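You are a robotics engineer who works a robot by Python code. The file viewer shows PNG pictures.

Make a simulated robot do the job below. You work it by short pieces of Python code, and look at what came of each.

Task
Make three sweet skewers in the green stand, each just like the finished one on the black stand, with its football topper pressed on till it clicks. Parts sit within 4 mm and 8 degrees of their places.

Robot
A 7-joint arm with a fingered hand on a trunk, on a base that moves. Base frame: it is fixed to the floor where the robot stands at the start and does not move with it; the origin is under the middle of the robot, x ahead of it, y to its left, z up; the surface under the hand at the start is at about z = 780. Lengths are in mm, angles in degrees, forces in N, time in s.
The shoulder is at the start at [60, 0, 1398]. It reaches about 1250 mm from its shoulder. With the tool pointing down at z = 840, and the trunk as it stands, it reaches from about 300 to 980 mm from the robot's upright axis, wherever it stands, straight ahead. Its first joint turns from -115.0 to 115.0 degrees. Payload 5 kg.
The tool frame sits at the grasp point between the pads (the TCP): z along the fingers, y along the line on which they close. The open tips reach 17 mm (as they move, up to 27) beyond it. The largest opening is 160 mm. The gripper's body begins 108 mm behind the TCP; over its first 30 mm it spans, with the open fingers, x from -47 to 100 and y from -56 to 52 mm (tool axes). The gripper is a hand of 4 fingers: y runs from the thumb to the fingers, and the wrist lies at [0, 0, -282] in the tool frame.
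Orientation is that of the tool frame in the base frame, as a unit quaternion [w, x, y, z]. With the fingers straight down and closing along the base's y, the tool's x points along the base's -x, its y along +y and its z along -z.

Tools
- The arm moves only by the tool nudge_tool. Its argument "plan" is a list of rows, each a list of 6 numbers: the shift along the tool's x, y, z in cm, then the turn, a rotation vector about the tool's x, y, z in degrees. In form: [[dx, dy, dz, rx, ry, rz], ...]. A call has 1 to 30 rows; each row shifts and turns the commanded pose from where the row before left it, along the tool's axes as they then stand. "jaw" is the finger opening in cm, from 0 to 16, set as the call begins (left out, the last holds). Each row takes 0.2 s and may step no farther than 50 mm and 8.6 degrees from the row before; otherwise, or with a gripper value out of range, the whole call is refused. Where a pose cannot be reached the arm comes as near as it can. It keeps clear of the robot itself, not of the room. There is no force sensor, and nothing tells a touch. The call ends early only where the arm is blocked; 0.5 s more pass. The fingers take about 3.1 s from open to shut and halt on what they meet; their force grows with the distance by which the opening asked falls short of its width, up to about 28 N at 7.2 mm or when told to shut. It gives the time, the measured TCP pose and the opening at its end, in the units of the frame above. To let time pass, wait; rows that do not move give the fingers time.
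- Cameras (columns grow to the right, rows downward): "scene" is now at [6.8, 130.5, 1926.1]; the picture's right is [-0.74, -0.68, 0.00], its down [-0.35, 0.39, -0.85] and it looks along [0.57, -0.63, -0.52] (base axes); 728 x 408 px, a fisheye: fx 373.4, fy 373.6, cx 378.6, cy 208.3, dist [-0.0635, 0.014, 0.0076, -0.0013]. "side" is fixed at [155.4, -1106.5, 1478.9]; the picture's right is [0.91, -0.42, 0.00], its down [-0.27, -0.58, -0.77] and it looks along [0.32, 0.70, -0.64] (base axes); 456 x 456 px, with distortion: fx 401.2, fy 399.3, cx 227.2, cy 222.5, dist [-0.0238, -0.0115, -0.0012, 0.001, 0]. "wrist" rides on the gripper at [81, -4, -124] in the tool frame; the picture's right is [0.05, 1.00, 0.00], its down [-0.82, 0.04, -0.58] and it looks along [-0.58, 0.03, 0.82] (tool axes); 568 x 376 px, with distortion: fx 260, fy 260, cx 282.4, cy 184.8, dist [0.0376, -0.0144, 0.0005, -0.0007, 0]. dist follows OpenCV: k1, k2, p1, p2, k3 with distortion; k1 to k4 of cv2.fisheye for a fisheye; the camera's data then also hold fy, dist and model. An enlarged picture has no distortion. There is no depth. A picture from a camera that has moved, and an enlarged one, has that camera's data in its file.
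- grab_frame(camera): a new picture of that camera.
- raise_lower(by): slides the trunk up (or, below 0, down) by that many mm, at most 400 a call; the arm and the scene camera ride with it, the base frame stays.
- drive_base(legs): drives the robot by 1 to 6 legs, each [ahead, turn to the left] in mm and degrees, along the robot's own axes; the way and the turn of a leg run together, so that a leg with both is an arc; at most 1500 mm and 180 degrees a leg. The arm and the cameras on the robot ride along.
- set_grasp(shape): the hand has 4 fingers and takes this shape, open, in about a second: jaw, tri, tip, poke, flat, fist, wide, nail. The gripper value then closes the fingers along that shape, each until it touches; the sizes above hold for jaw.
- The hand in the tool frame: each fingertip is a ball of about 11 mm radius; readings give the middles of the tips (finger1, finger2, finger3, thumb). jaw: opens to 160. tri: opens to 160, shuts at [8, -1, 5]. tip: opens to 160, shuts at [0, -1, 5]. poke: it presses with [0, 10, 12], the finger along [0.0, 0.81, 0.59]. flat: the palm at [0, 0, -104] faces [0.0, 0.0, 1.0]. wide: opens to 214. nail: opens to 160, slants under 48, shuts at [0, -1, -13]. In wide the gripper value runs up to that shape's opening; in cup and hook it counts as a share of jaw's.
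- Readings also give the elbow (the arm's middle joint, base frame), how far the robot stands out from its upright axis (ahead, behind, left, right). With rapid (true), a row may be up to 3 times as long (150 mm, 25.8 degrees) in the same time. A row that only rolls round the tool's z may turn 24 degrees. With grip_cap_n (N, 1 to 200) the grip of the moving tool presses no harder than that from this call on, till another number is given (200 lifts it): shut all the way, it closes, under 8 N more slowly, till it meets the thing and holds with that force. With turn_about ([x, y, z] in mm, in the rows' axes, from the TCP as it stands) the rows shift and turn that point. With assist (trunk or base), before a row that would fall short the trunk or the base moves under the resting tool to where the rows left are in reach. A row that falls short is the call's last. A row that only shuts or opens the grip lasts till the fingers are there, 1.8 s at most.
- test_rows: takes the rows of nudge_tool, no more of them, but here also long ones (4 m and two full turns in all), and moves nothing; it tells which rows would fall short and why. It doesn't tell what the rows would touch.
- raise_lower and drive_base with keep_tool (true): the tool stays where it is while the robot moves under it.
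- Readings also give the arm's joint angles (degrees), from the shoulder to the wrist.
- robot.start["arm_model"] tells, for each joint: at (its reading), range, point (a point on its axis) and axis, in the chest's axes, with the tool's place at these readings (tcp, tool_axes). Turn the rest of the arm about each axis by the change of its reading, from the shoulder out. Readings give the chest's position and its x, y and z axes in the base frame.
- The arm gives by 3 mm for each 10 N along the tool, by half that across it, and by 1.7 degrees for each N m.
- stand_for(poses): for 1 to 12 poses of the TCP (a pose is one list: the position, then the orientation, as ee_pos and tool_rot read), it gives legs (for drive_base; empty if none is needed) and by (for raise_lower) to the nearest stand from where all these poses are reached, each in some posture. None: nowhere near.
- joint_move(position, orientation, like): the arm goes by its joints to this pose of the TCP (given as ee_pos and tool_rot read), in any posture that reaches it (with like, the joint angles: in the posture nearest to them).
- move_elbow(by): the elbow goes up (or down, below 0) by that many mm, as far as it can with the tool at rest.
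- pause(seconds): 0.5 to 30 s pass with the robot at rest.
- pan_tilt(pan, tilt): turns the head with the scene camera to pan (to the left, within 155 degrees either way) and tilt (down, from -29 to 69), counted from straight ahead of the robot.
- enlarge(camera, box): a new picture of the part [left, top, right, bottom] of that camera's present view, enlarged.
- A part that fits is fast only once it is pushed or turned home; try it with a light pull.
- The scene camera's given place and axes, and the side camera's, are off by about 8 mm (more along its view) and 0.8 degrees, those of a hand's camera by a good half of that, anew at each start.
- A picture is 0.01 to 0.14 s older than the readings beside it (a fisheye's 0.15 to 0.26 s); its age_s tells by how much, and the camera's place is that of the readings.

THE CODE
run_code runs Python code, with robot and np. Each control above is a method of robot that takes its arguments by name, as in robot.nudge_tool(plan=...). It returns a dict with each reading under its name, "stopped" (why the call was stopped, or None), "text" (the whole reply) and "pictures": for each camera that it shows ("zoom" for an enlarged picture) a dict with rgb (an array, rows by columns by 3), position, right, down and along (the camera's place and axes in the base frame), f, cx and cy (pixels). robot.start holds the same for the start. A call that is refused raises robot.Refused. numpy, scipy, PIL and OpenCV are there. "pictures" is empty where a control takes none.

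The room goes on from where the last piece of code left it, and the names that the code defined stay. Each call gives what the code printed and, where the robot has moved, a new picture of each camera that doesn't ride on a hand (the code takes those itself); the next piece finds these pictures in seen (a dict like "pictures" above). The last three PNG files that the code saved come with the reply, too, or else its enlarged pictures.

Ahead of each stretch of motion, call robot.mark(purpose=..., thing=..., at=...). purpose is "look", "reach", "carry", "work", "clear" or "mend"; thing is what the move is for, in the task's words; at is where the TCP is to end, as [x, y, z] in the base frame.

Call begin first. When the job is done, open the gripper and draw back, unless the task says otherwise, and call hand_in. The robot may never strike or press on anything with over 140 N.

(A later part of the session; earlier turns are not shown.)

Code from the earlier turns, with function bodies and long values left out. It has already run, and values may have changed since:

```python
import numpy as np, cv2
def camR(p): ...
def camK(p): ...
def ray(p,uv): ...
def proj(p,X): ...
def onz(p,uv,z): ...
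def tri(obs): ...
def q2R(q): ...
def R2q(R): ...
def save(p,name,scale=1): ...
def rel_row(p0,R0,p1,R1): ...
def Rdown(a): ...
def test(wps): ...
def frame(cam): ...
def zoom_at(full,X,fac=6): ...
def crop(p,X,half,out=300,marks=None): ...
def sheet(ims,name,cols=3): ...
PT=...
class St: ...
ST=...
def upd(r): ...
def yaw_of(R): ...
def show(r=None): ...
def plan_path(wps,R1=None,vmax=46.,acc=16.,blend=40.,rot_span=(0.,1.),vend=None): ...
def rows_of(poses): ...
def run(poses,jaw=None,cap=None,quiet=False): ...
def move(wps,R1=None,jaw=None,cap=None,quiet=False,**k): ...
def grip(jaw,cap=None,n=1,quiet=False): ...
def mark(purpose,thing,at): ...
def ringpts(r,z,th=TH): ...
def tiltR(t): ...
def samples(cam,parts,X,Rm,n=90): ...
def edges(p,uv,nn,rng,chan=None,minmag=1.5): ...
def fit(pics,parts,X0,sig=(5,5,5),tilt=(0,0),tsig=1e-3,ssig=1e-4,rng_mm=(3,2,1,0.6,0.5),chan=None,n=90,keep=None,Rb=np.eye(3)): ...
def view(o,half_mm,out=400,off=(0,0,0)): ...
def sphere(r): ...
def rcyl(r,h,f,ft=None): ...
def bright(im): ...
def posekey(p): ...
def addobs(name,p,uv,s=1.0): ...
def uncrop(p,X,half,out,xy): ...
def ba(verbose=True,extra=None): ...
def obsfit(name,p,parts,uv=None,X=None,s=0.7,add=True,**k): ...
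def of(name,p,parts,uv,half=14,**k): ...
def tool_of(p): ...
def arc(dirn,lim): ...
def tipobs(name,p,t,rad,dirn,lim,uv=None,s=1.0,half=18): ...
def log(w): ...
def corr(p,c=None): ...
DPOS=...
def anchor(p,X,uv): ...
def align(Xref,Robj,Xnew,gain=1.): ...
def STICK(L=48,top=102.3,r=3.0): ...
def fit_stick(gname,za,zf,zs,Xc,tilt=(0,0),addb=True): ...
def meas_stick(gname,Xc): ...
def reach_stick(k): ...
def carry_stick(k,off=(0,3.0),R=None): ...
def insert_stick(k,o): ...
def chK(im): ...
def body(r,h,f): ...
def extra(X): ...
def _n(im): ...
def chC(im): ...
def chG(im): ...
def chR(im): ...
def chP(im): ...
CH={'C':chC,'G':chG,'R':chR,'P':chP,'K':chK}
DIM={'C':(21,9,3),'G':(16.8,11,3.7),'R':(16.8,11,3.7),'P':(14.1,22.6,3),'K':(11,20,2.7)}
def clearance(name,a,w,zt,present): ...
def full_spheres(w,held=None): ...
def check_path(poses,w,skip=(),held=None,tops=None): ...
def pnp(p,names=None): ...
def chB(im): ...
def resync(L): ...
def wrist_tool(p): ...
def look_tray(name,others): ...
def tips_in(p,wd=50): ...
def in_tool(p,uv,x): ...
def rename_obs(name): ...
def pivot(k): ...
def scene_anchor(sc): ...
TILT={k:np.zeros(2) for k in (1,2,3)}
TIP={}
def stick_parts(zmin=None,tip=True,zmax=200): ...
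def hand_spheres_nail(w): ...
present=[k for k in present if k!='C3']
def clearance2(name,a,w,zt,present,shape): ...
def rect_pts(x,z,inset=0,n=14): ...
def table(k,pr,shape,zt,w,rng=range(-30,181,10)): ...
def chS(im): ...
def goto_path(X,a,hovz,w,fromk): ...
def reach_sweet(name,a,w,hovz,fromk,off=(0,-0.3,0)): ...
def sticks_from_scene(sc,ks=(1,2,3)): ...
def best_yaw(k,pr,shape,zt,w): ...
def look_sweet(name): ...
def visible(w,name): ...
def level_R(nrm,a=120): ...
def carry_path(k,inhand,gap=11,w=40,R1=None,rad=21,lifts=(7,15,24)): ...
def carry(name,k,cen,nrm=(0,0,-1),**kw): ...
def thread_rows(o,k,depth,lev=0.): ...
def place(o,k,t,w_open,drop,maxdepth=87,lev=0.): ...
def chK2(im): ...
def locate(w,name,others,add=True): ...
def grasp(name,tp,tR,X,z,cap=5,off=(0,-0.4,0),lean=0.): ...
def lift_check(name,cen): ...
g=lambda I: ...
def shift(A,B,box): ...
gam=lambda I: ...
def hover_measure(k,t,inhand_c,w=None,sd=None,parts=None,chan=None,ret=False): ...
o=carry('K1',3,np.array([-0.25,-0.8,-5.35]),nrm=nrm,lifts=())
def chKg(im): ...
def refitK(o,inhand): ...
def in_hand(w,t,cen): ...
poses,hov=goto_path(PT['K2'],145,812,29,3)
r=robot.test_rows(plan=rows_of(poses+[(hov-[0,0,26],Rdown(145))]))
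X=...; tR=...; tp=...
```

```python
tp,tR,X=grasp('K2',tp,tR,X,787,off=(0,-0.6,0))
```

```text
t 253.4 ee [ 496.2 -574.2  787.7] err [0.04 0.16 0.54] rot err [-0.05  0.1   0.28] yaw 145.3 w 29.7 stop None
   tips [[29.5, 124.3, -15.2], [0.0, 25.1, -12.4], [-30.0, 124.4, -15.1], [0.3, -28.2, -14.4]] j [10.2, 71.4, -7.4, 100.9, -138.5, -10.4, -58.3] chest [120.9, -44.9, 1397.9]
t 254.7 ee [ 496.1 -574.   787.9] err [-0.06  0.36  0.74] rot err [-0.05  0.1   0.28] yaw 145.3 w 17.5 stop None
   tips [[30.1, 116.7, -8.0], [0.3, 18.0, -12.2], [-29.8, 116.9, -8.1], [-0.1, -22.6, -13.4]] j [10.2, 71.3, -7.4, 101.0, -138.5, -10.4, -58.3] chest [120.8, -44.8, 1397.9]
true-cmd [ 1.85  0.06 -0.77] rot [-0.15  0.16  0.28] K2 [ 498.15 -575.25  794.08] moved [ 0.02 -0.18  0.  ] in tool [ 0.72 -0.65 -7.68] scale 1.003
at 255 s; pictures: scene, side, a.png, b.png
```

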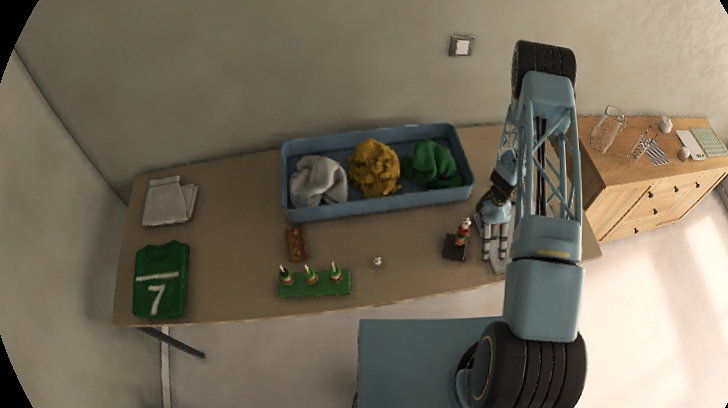

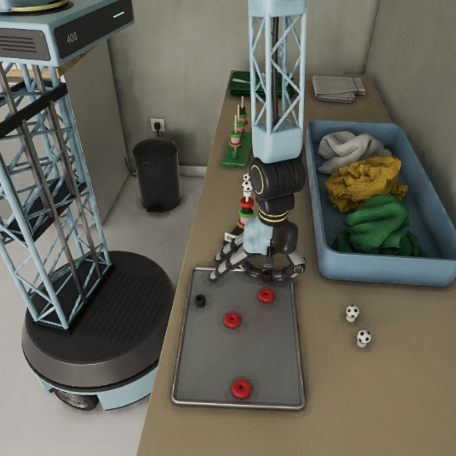

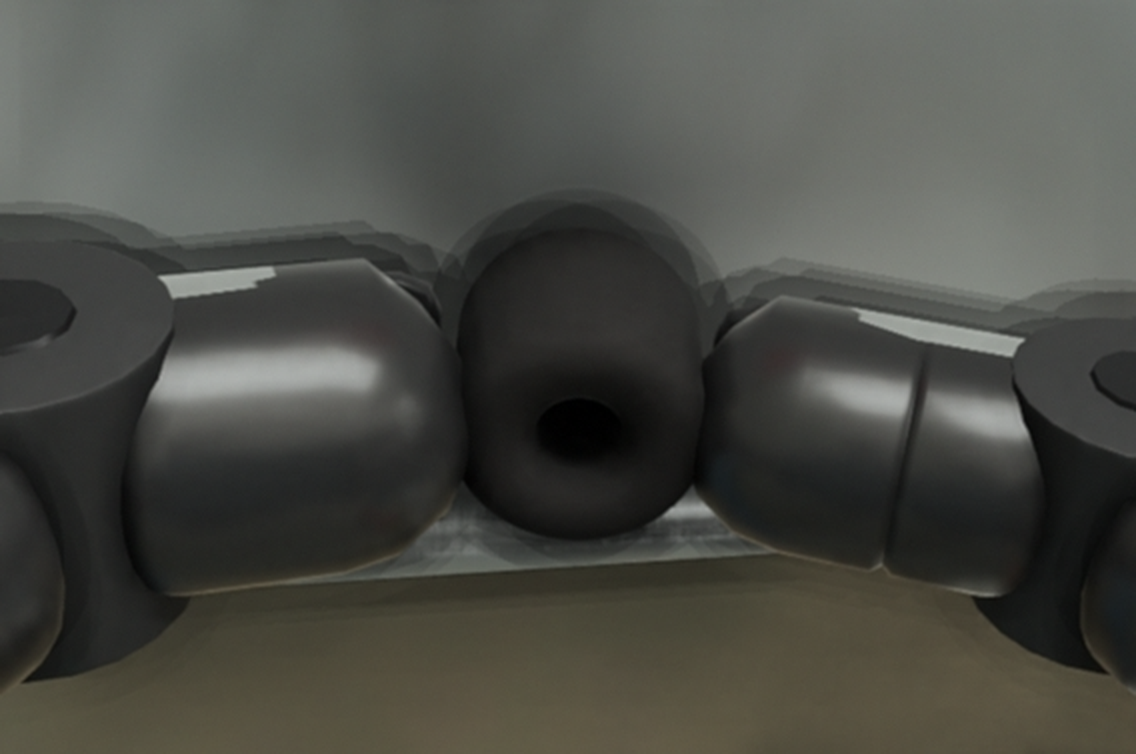

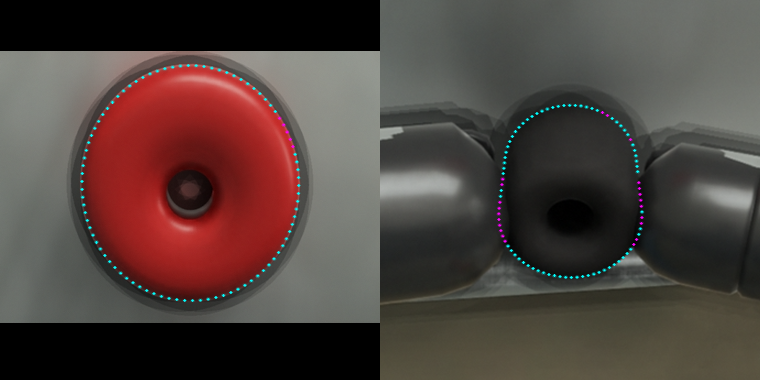

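```python
cen=tR.T@(X-tp)+[0,0,-0.0]
o=carry('K2',2,cen)
a=refitK(o,cen)
```

```text
24 rows; lead 40 1025 {'sample': 23, 'bstand': 23, 'stick1': 53, 'stack1': 81, 'stick3': 55, 'stack3': 61}
t 260.0 ee [695.7   4.7 958. ] err [-1.74  0.76 -0.93] rot err [-0.17  0.19  0.27] yaw 120.3 w 17.0 stop None
   tips [[30.4, 100.1, 2.3], [0.3, 18.0, -12.2], [-29.9, 100.1, 2.4], [-0.1, -22.6, -13.4]] j [-66.7, 52.7, -20.8, 119.5, -120.5, -19.0, 15.8] chest [120.4, -43.2, 1398.1]
stick tilt [-1.27  1.45] tip [697.11   4.19 944.36] vs head [-0.14  0.28 -0.51] [(78, 104, 0.31), (62, 62, 0.27)]
top item off axis [-0.44  0.33 -0.  ] [(82, 90, 0.54)] [(88, 160, 0.53)] shift by item [-1.5   1.34 -0.  ] by shaft [-1.87  1.44 -0.  ]
wrist shift [0.57 2.   0.  ] [(20, 20, 0.11)]
held [696.66   4.48 965.34] in tool [ 0.14 -0.79 -6.87] tilt [0.48 1.54] [(114, 160, 0.32), (63, 160, 0.23)] hole-tip [-0.53  0.02 10.84]  true-cmd [-1.1   1.3  -0.46]
wrist [ 0.13 -0.18 -0.  ] hole-tip [-0.89 -0.06 11.65] side shift right/down -2.88281604382302 1.0360455831360282 [(68, 200, 0.53)]
wrist [ 0.13 -0.18 -0.  ] hole-tip [-0.89 -0.06 11.65] side shift right/down 0.8000575222471743 -0.3055640948833211 [(101, 200, 0.5)]
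at 260 s; pictures: scene, side, a.png, b.png
```

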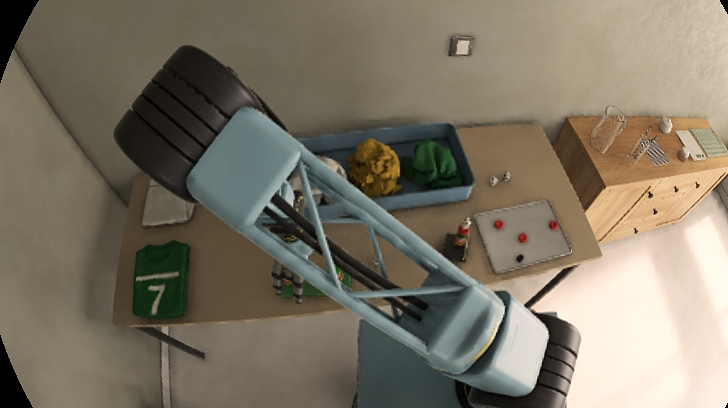

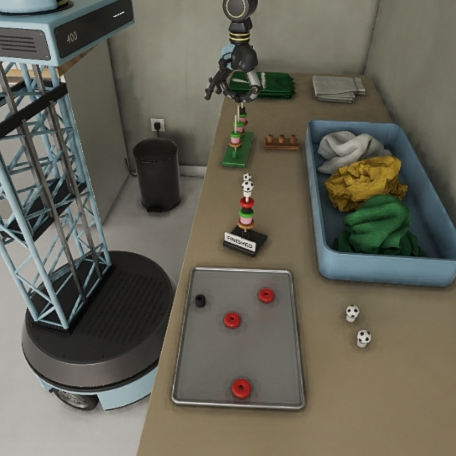

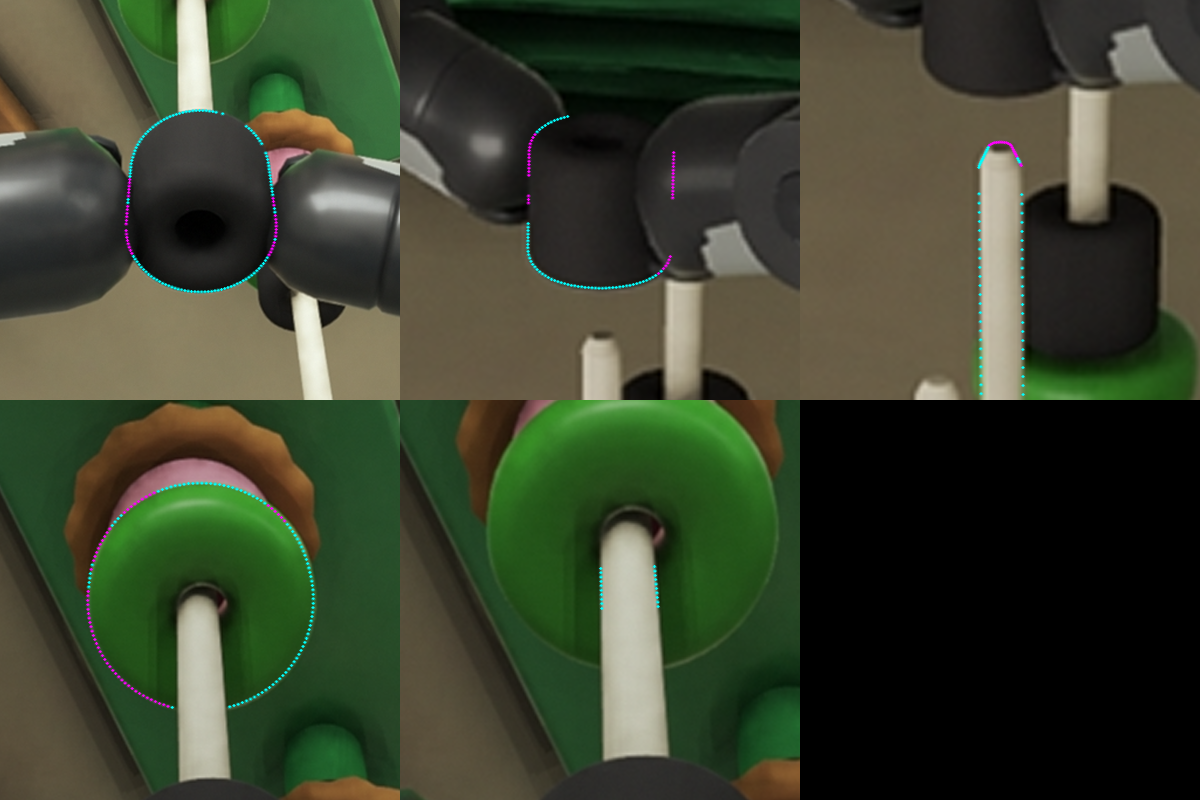

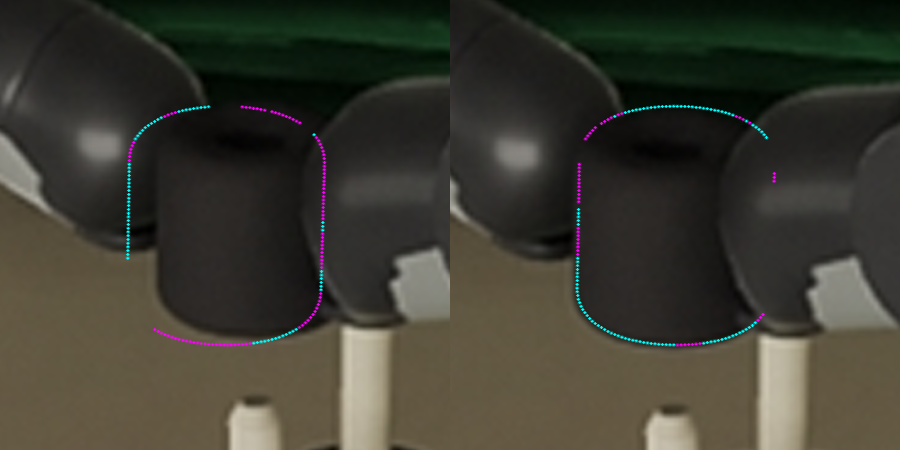

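```python
place(o,2,'K',30,2.0)
```

```text
t 261.8 ee [698.1   4.4 933.9] err [-0.13  0.87 -1.19] rot err [-0.17  0.19  0.27] yaw 120.3 w 17.0 stop None
   tips [[30.4, 100.1, 2.3], [0.3, 18.0, -12.2], [-29.9, 100.1, 2.4], [-0.1, -22.6, -13.4]] j [-64.8, 55.1, -18.5, 118.1, -118.6, -17.2, 13.8] chest [120.7, -43.2, 1398.1]
shift in hand [ 0.01 -0.   -0.  ]
t 263.3 ee [698.6   3.5 890.2] err [-0.51  1.26 -0.73] rot err [-0.17  0.19  0.27] yaw 120.3 w 17.0 stop None
   tips [[30.4, 100.1, 2.3], [0.3, 18.0, -12.2], [-29.9, 100.1, 2.4], [-0.1, -22.6, -13.4]] j [-61.0, 59.4, -14.1, 115.7, -115.4, -13.4, 9.9] chest [120.5, -43.1, 1398.1]
t 265.0 ee [698.9   3.5 889.7] err [-0.21  1.26 -1.23] rot err [-0.17  0.19  0.27] yaw 120.3 w 30.1 stop None
   tips [[30.2, 123.3, -15.0], [-0.4, 24.8, -12.1], [-30.1, 124.8, -14.1], [0.2, -28.7, -13.7]] j [-61.0, 59.5, -14.1, 115.6, -115.3, -13.4, 9.8] chest [120.6, -43.1, 1398.1]
at 265 s; pictures: scene, side, a.png
```

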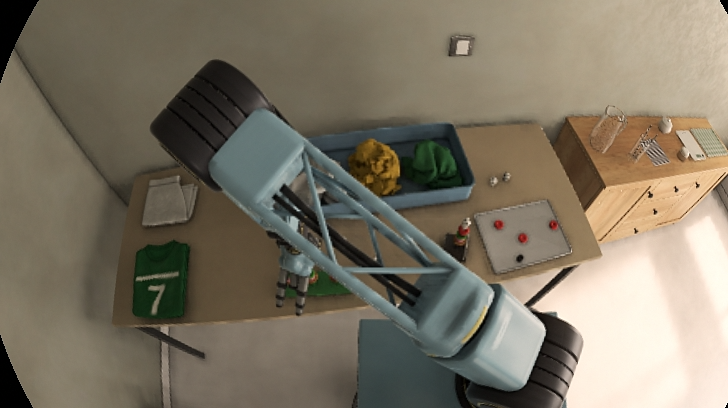

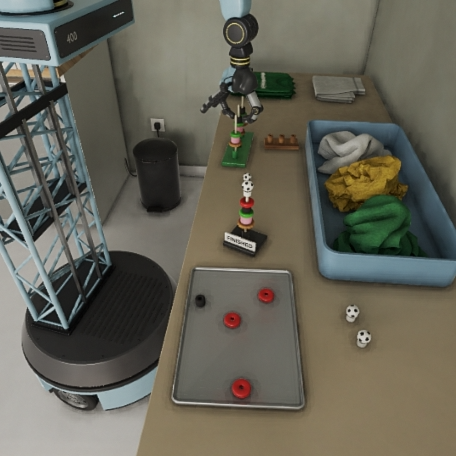

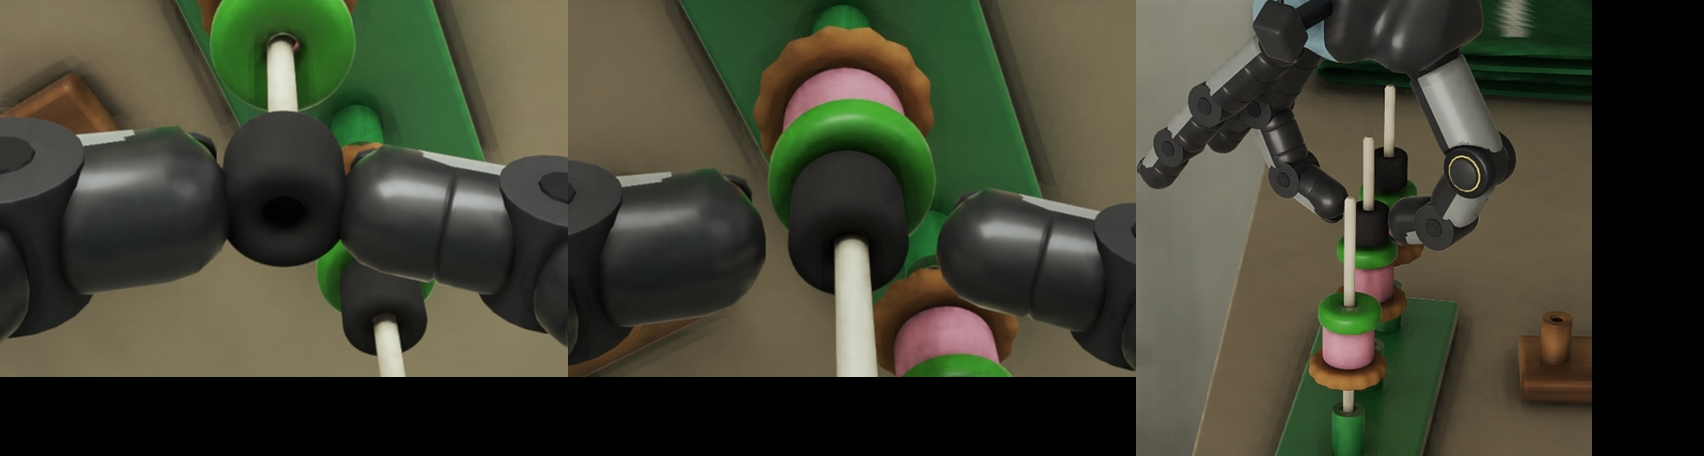

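```python
for w_ in (30,18): table('K3',present,'nail',787,w_,range(90,116,2))
poses,hov=goto_path(PT['K3'],104,812,30,2)
r=robot.test_rows(plan=rows_of(poses+[(hov-[0,0,26],Rdown(104))])); print(r['text'][:400])
if 'every row' in r['text']:
    tp,tR,X=reach_sweet('K3',104,30,812,2)
    sc=frame('scene'); keepT=(dict(TIP),dict(TILT),ST.zc); sheet(sticks_from_scene(sc),'c.png')
```

```text
K3 90:23R2/8/-4 92:22R2/7/-4 94:21R2/6/-4 96:20R2/6/-4 98:18R2/5/-2 100:17R2/5/1 102:16R2/4/4 104:16R2/4/7 106:15R2/3/11 108:14R2/3/14 110:13R2/2/17 112:13R2/2/21 114:13R2/1/24
K3 90:26R2/10/-4 92:25R2/9/-4 94:24R2/9/-4 96:23R2/8/-4 98:22R2/7/-2 100:21R2/7/1 102:20R2/6/4 104:20R2/6/7 106:19R2/6/11 108:18R2/5/14 110:18R2/5/17 112:17R2/4/21 114:17R2/4/24
22 rows; lead 150 1008 {'sample': 44, 'bstand': 109, 'stick1': 46, 'stack1': 37, 'stick3': 37, 'stack3': 32}
every row is in reach
fingertips at the last pose, as now bent (base frame): [[272.0, -468.0, 801.0], [326.0, -557.0, 798.0], [331.0, -454.0, 800.0], [339.0, -608.0, 800.0]]
22 rows; lead 150 1008 {'sample': 44, 'bstand': 109, 'stick1': 46, 'stack1': 37, 'stick3': 37, 'stack3': 32}
t 269.8 ee [ 332.4 -580.8  813. ] err [ 1.66 -0.59  1.  ] rot err [-0.14  0.21  0.36] yaw 104.4 w 30.1 stop None
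   tips [[29.6, 124.6, -14.4], [0.1, 25.8, -11.9], [-30.6, 124.0, -15.0], [0.2, -28.7, -13.7]] j [7.0, 72.5, -27.3, 112.4, -84.0, -25.9, -76.3] chest [119.4, -42.6, 1396.8]
others []
true-cmd [ 1.24 -1.05  0.57] rot [-0.2   0.11  0.37] K3 [ 330.8  -580.41  794.08] moved [-0.01  0.09  0.  ] in tool [ 0.89  1.16 18.49] scale 1.033
stick 1 tilt [-0.29  0.47] tip [657.34 -60.54 944.88] [(91, 111, 0.46)]
stick 2 tilt [-0.18  1.95] tip [699.43   4.94 944.85] [(83, 83, 0.25)]
stick 3 tilt [-0.6   0.17] tip [740.45  62.89 944.93] [(80, 84, 0.36)]
at 270 s; pictures: scene, side, a.png, b.png, c.png
```

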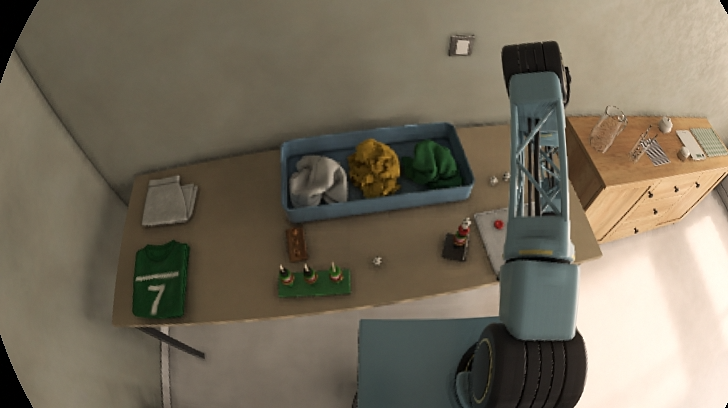

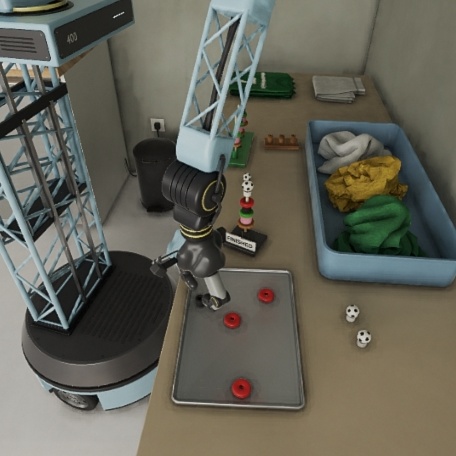

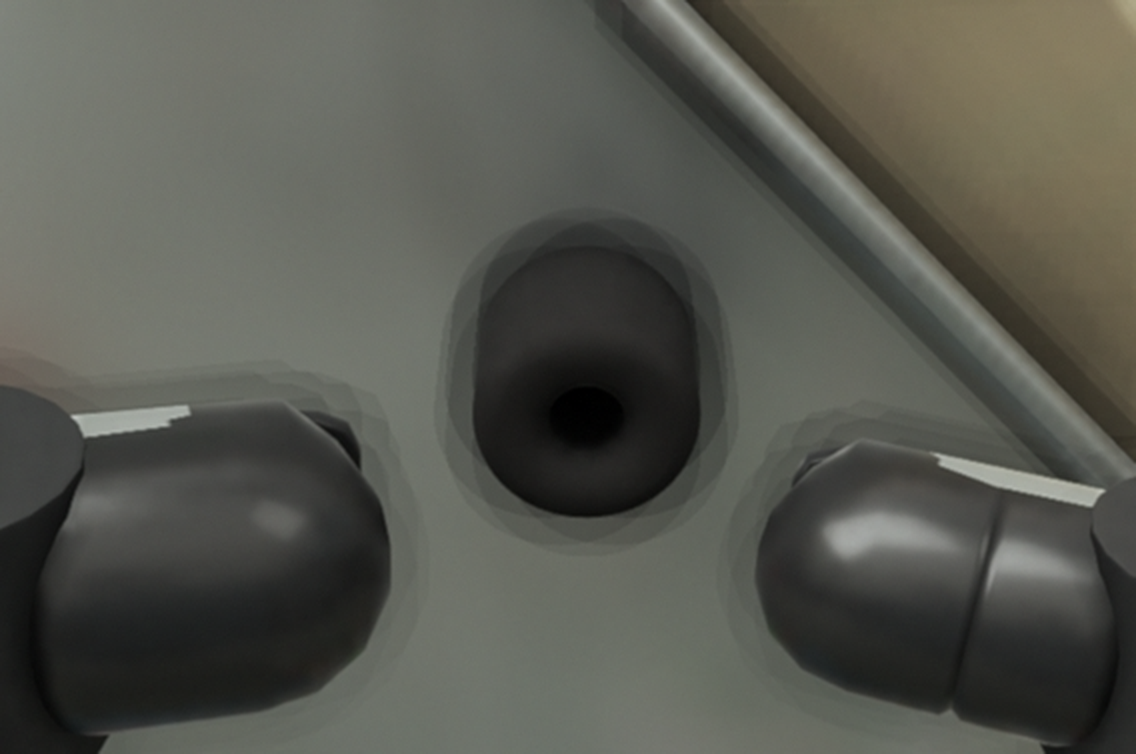

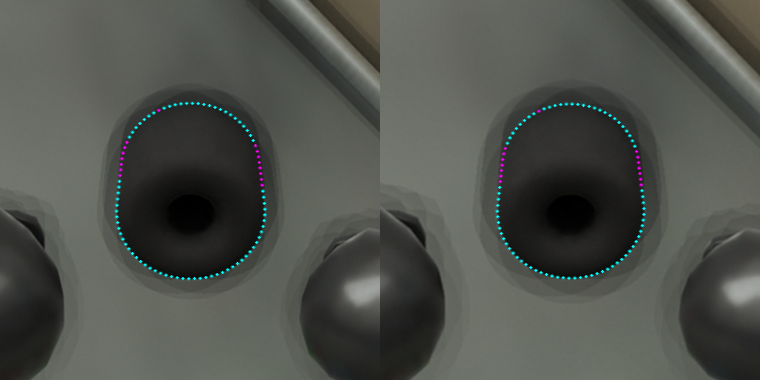

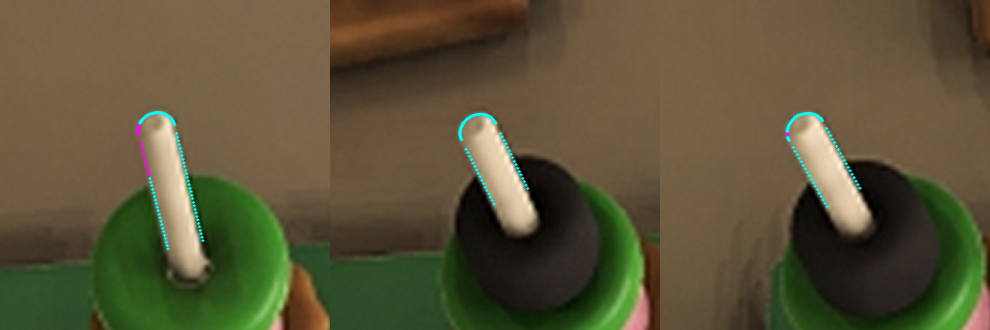

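```python
tp,tR,X=grasp('K3',tp,tR,X,787.3,off=(0,-0.6,0))
```

```text
t 271.3 ee [ 330.1 -578.1  787. ] err [0.69 0.68 0.27] rot err [-0.14  0.21  0.36] yaw 104.4 w 30.1 stop None
   tips [[29.6, 124.6, -14.4], [0.1, 25.8, -11.9], [-30.6, 124.0, -15.0], [0.2, -28.7, -13.7]] j [7.5, 75.3, -26.4, 110.7, -80.7, -25.6, -78.7] chest [119.7, -42.5, 1396.7]
t 272.4 ee [ 331.  -578.4  787.7] err [1.59 0.38 0.97] rot err [-0.14  0.21  0.36] yaw 104.4 w 18.9 stop None
   tips [[29.9, 121.4, -12.0], [0.3, 17.9, -11.9], [-30.0, 120.5, -11.0], [0.1, -23.7, -14.5]] j [7.5, 75.3, -26.4, 110.7, -80.8, -25.6, -78.7] chest [119.6, -42.6, 1396.7]
true-cmd [ 1.39 -0.36 -0.39] rot [-0.06  0.24  0.23] K3 [ 330.33 -580.49  794.08] moved [-0.48  0.01  0.  ] in tool [ 0.82 -1.2  -7.73] scale 0.898
at 272 s; pictures: scene, side, a.png, b.png
```

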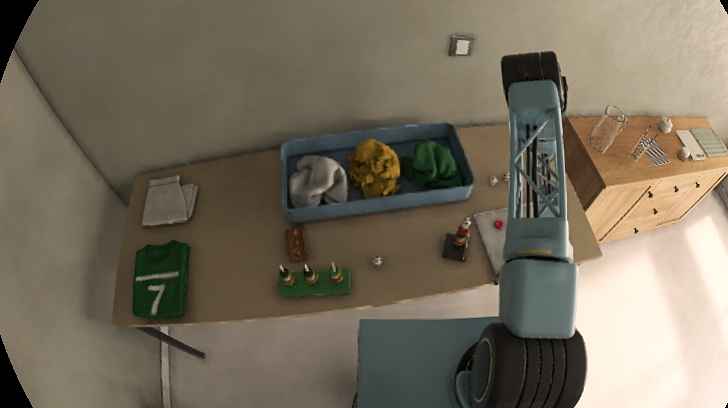

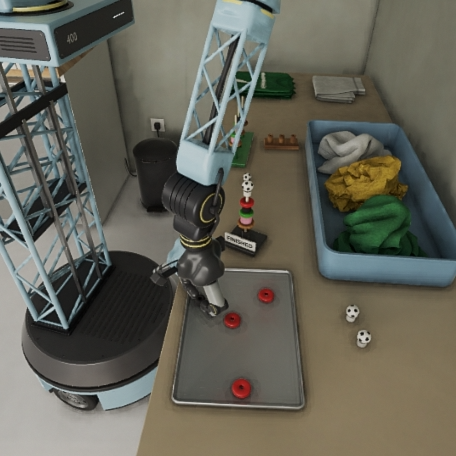

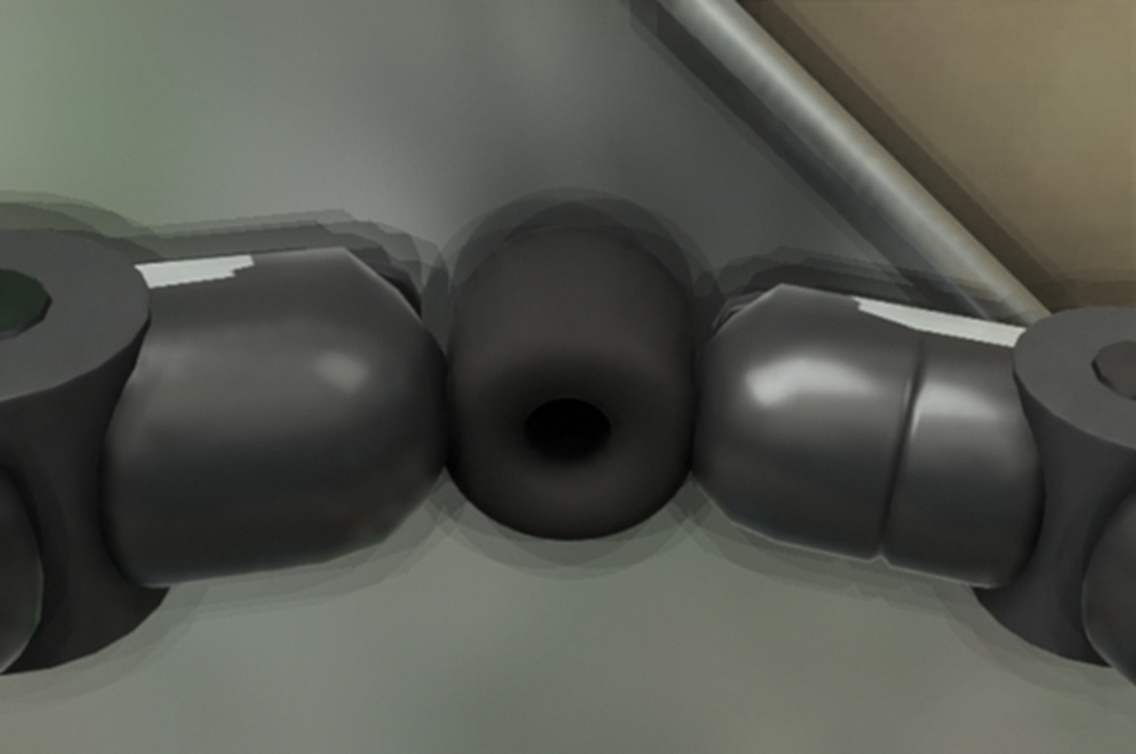

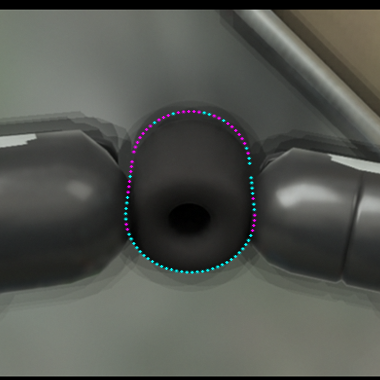

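```python
cen=np.array([0.5,-1.1,-7.4])
o=carry('K3',1,cen,lifts=(0.3,6,15,24))
```

```text
24 rows; lead 130 1008 {'sample': 44, 'bstand': 107, 'stick2': 55, 'stack2': 59, 'stick3': 91, 'stack3': 87}
t 277.6 ee [656.  -59.1 959.9] err [-1.13  1.14  0.67] rot err [-0.11 -0.03  0.02] yaw 120.0 w 16.8 stop None
   tips [[30.4, 101.9, 2.0], [0.3, 17.9, -11.9], [-30.4, 101.8, 2.0], [-0.4, -23.4, -13.8]] j [-60.3, 51.1, -20.2, 126.0, -106.5, -16.1, -5.1] chest [119.7, -42.2, 1396.7]
stick tilt [-0.49  0.6 ] tip [657.08 -60.05 944.23] vs head [-0.27  0.48 -0.64] [(80, 105, 0.36), (52, 62, 0.21)]
top item off axis [ 0.37 -0.47 -0.  ] [(82, 90, 0.54)] [(96, 160, 0.49)] shift by item [-1.61 -0.01 -0.  ] by shaft [-1.51 -0.16 -0.  ]
wrist shift [1.47 0.67 0.  ] [(19, 19, 0.11)]
held [657.85 -59.09 965.84] in tool [-0.46 -1.15 -7.66] tilt [-0.42  2.36] [(124, 160, 0.45), (89, 160, 0.2)] hole-tip [ 0.85  0.55 11.46]  true-cmd [-0.24  1.9  -1.05]
at 278 s; pictures: scene, side, a.png
```

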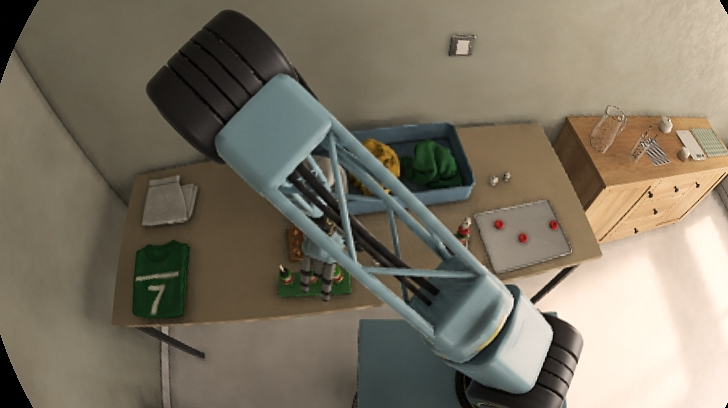

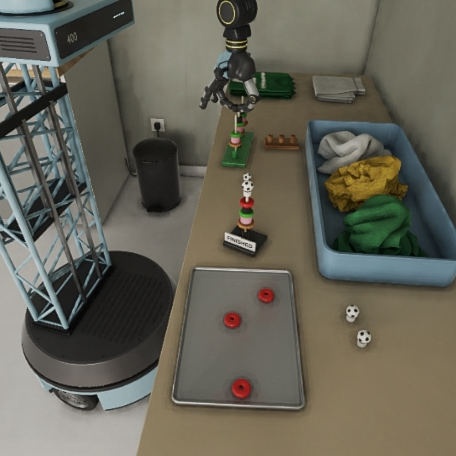

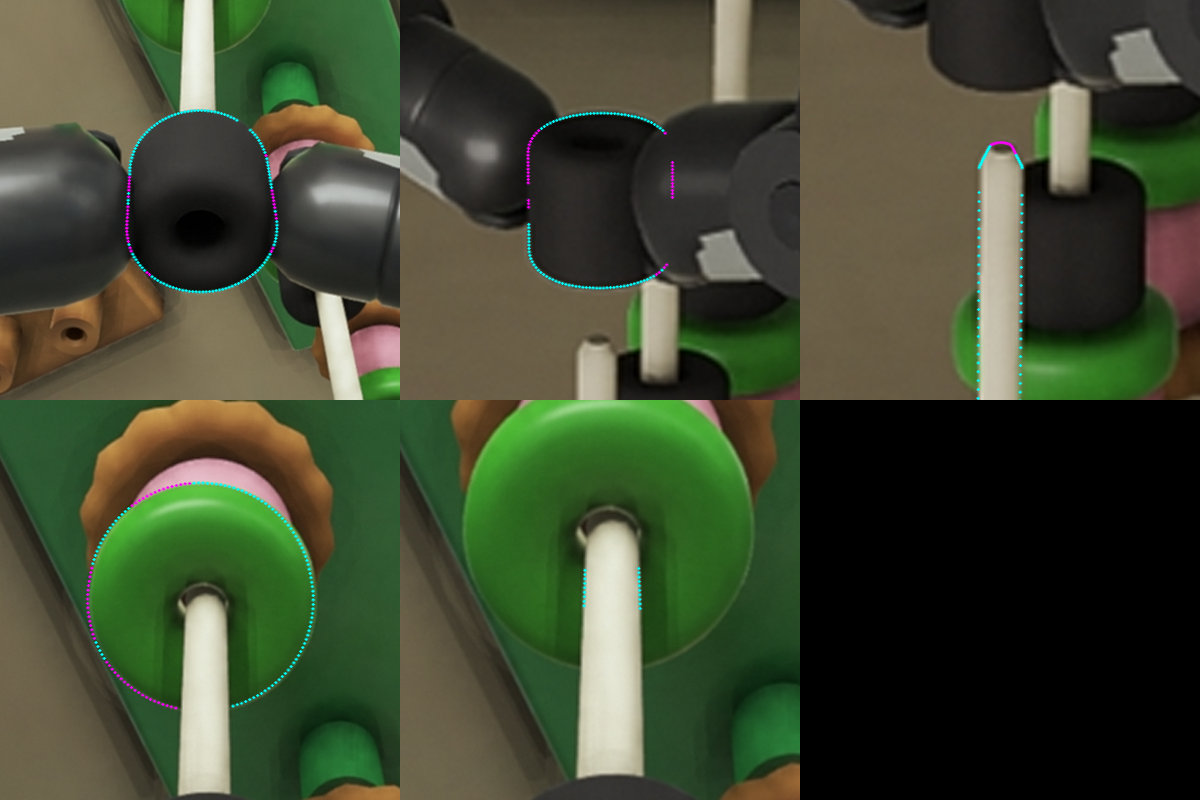

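```python
place(o,1,'K',41,2.0)
print(present)
for k in ('R1','R2','R3'):
    table(k,present,'nail',783.8,41,range(60,176,5))
```

```text
t 279.5 ee [655.5 -60.  934.8] err [-0.85  0.97  0.04] rot err [-0.08 -0.14  0.02] yaw 120.0 w 16.8 stop None
   tips [[30.4, 101.9, 2.0], [0.3, 17.9, -11.9], [-30.4, 101.8, 2.0], [-0.4, -23.4, -13.8]] j [-56.9, 53.3, -16.3, 125.0, -102.0, -13.2, -10.2] chest [119.7, -42.2, 1396.6]
shift in hand [-0.    0.02  0.  ]
t 280.8 ee [657.4 -60.5 888.9] err [ 0.78  1.1  -1.83] rot err [-0.11 -0.03  0.02] yaw 120.0 w 16.8 stop None
   tips [[30.4, 101.9, 2.0], [0.3, 17.9, -11.9], [-30.4, 101.8, 2.0], [-0.4, -23.4, -13.8]] j [-50.7, 57.7, -9.3, 122.3, -91.5, -7.8, -22.4] chest [119.9, -42.4, 1396.6]
t 282.4 ee [657.6 -60.4 889.3] err [ 0.98  1.2  -1.43] rot err [-0.08 -0.14  0.02] yaw 120.0 w 39.4 stop None
   tips [[29.4, 124.6, -13.7], [1.1, 30.6, -12.0], [-29.9, 124.3, -14.0], [-0.3, -32.7, -12.9]] j [-50.6, 57.7, -9.3, 122.4, -91.3, -7.8, -22.6] chest [119.8, -42.2, 1396.6]
['R1', 'R2', 'R3', 'B1', 'B2', 'B3']
R1 60:-5stand/19/16 65:-6stand/19/16 70:-4stand/20/13 75:1stand/20/9 80:2stand/21/4 85:-3stand/22/-1 90:-6stand/24/-7 95:-5stand/21/-7 100:-2stand/18/-5 105:4stand/15/-1 110:12stand/12/5 115:21stand/10/-0 120:31stand/9/-6 125:41stand/7/-8 130:50stand/7/-4 135:57R2/6/2 140:49R2/5/11 145:40R2/5/20 150:31R2/5/31 155:23R2/5/36 160:14R2/5/35 165:5R2/5/34 170:-3R2/6/34 175:-11R2/6/35
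R2 60:24R1/81/12 65:33R1/81/13 70:41R1/82/11 75:50R1/78/10 80:58R1/74/11 85:66R1/69/12 90:69R1/65/7 95:71R1/62/1 100:74R1/58/-3 105:77R1/55/-5 110:75R1/51/-8 115:72R1/49/-7 120:69R1/46/-5 125:67R1/44/-3 130:63R1/42/-4 135:59R1/41/-5 140:55R1/39/-8 145:51R1/39/-8 150:46R1/38/-6 155:42R1/38/-5 160:38R1/39/-7 165:34R1/39/-8 170:30R1/40/-5 175:27R1/42/-5
R3 60:-2R2/-6/61 65:2R2/-6/71 70:10R2/-6/66 75:7R2/-6/56 80:-0R2/-6/46 85:-3R2/-6/37 90:-0R2/-6/28 95:7R2/-6/20 100:16R2/-5/13 105:26R2/-4/7 110:36R2/-3/2 115:46R2/-2/-1 120:56R2/-0/-3 125:65R2/2/-4 130:75R2/4/-5 135:85R2/7/-5 140:95R2/10/-5 145:103R2/13/-5 150:110R2/16/-5 155:117R2/18/-7 160:124R2/15/-5 165:123R2/12/-5 170:120R2/10/-5 175:117R2/7/-5
at 282 s; pictures: scene, side, a.png
```

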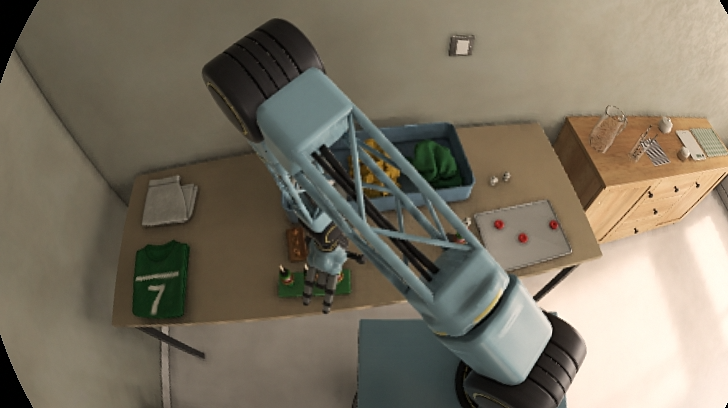

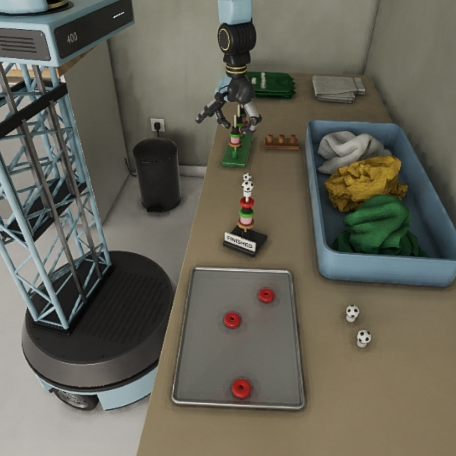

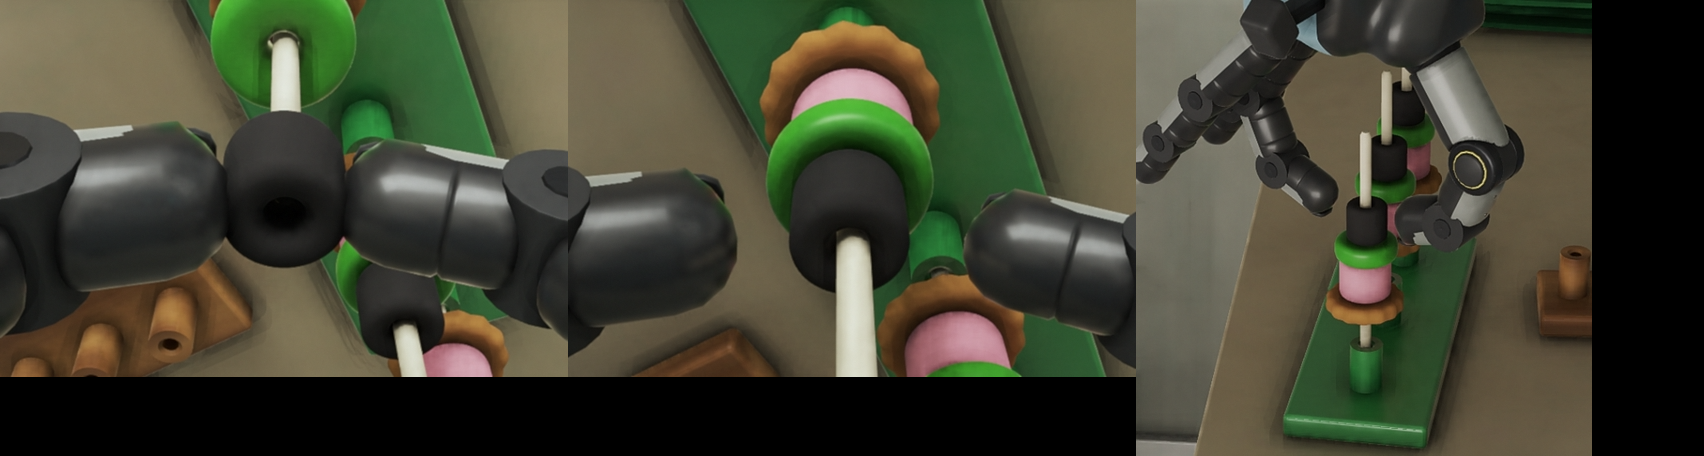

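```python
poses,hov=goto_path(PT['R1'],143,802,41,1)
r=robot.test_rows(plan=rows_of(poses+[(hov-[0,0,19],Rdown(143))])); print(r['text'][:400])
if 'every row' in r['text']:
    tp,tR,X=reach_sweet('R1',143,41,802,1)
    sc=frame('scene'); keepT=(dict(TIP),dict(TILT),ST.zc); sheet(sticks_from_scene(sc),'c.png')
```

```text
21 rows; lead 150 1020 {'sample': 21, 'bstand': 72, 'stick2': 37, 'stack2': 33, 'stick3': 87, 'stack3': 80}
every row is in reach
fingertips at the last pose, as now bent (base frame): [[354.0, -572.0, 798.0], [448.0, -604.0, 796.0], [390.0, -524.0, 798.0], [498.0, -642.0, 798.0]]
21 rows; lead 150 1020 {'sample': 21, 'bstand': 72, 'stick2': 37, 'stack2': 33, 'stick3': 87, 'stack3': 80}
t 287.0 ee [ 469.9 -621.   802.8] err [-0.4   0.77  0.8 ] rot err [-0.26  0.    0.13] yaw 143.1 w 40.0 stop None
   tips [[30.1, 122.4, -13.4], [-0.5, 31.2, -11.5], [-30.0, 122.7, -13.9], [-0.3, -32.7, -12.9]] j [6.6, 72.1, -17.8, 98.4, -120.5, -19.5, -73.0] chest [119.4, -42.5, 1396.6]
others []
true-cmd [1.13 0.05 0.12] rot [-0.09  0.04  0.31] R1 [ 470.49 -621.97  789.94] moved [-0.05 -0.02  0.  ] in tool [ 0.74  0.6  12.18] scale 0.982
stick 1 tilt [-0.61  0.93] tip [656.48 -59.68 944.86] [(68, 85, 0.46)]
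stick 2 tilt [-0.29  1.87] tip [699.17   4.79 944.86] [(77, 85, 0.39)]
stick 3 tilt [-0.7   0.33] tip [740.2   63.28 944.92] [(84, 84, 0.38)]
at 287 s; pictures: scene, side, a.png, b.png, c.png
```

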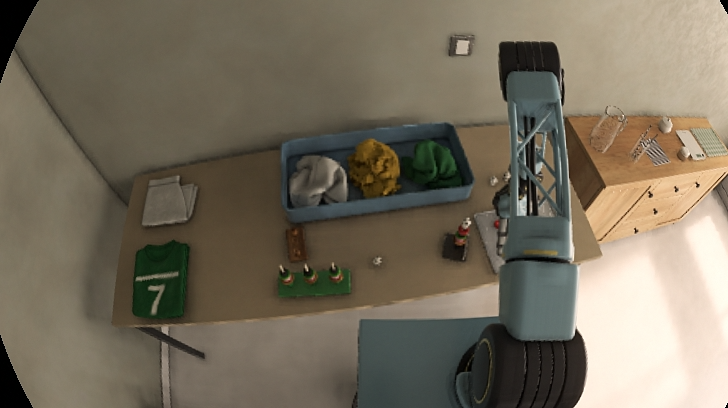

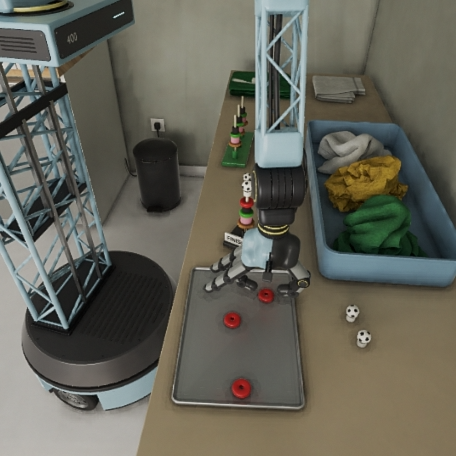

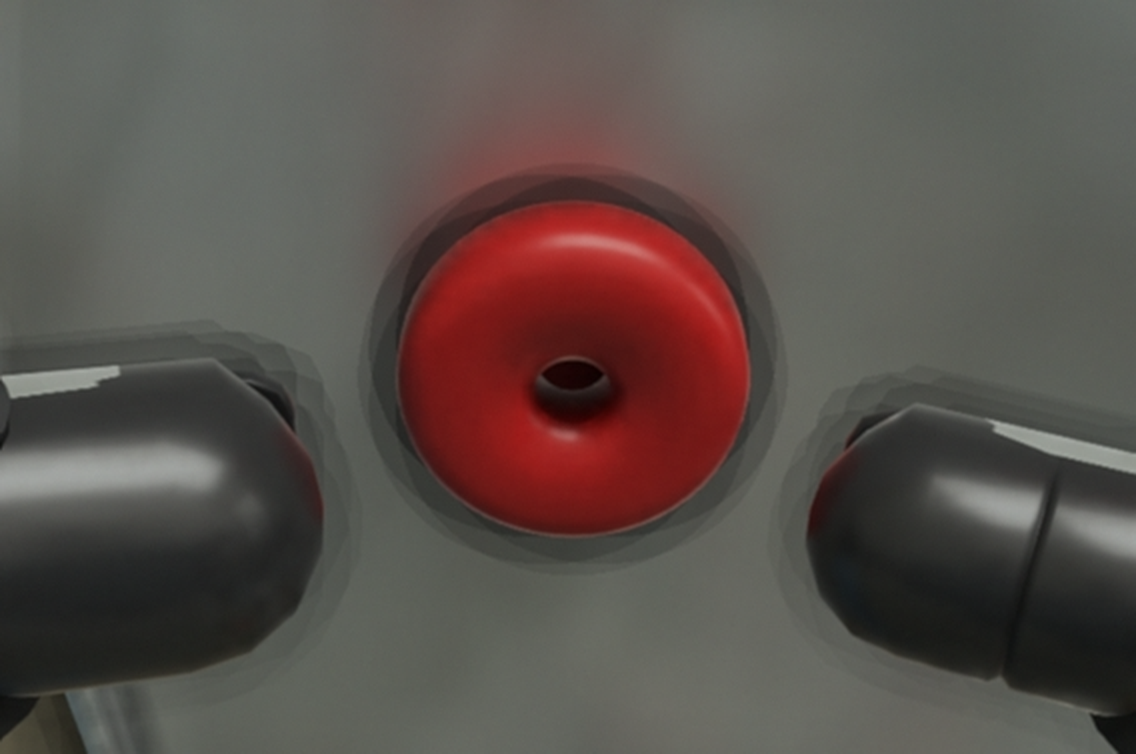

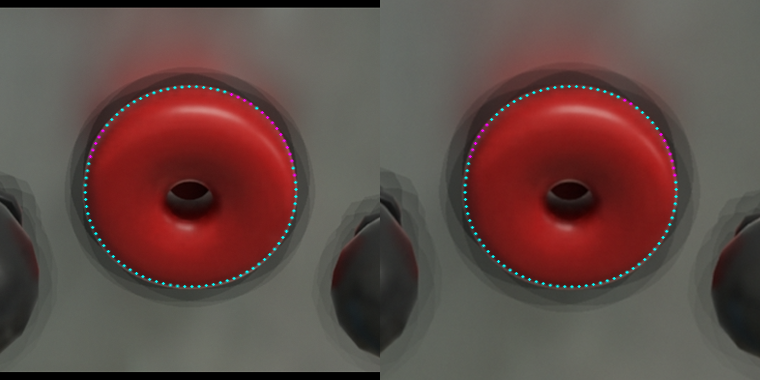

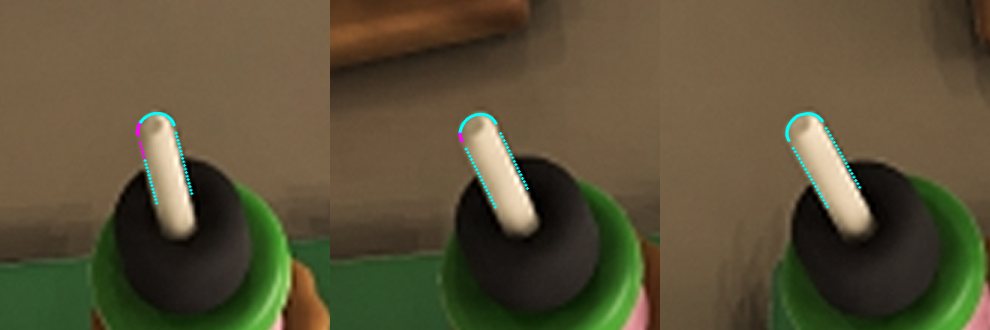

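```python
tp,tR,X=grasp('R1',tp,tR,X,783.4)
```

```text
t 288.2 ee [ 470.9 -621.3  784.7] err [1.86 0.48 1.42] rot err [-0.26  0.    0.13] yaw 143.1 w 40.0 stop None
   tips [[30.1, 122.4, -13.4], [-0.5, 31.2, -11.5], [-30.0, 122.7, -13.9], [-0.3, -32.7, -12.9]] j [7.3, 74.0, -16.9, 97.0, -119.8, -18.7, -73.7] chest [119.7, -42.4, 1396.5]
t 289.7 ee [ 469.  -621.4  787.2] err [-0.04  0.38  3.92] rot err [-0.1   0.46  0.23] yaw 143.2 w 25.8 stop None
   tips [[30.1, 114.5, -5.1], [-0.8, 22.0, -11.4], [-30.2, 115.7, -7.3], [-0.2, -26.6, -13.4]] j [6.6, 74.1, -17.8, 96.9, -120.3, -19.5, -72.7] chest [119.5, -42.3, 1396.6]
true-cmd [-0.16  0.52  3.57] rot [-0.03  0.4   0.26] R1 [ 471.15 -620.96  789.94] moved [0.61 0.99 0.  ] in tool [-1.59 -1.63 -3.1 ] scale 0.942
at 290 s; pictures: scene, side, a.png, b.png
```

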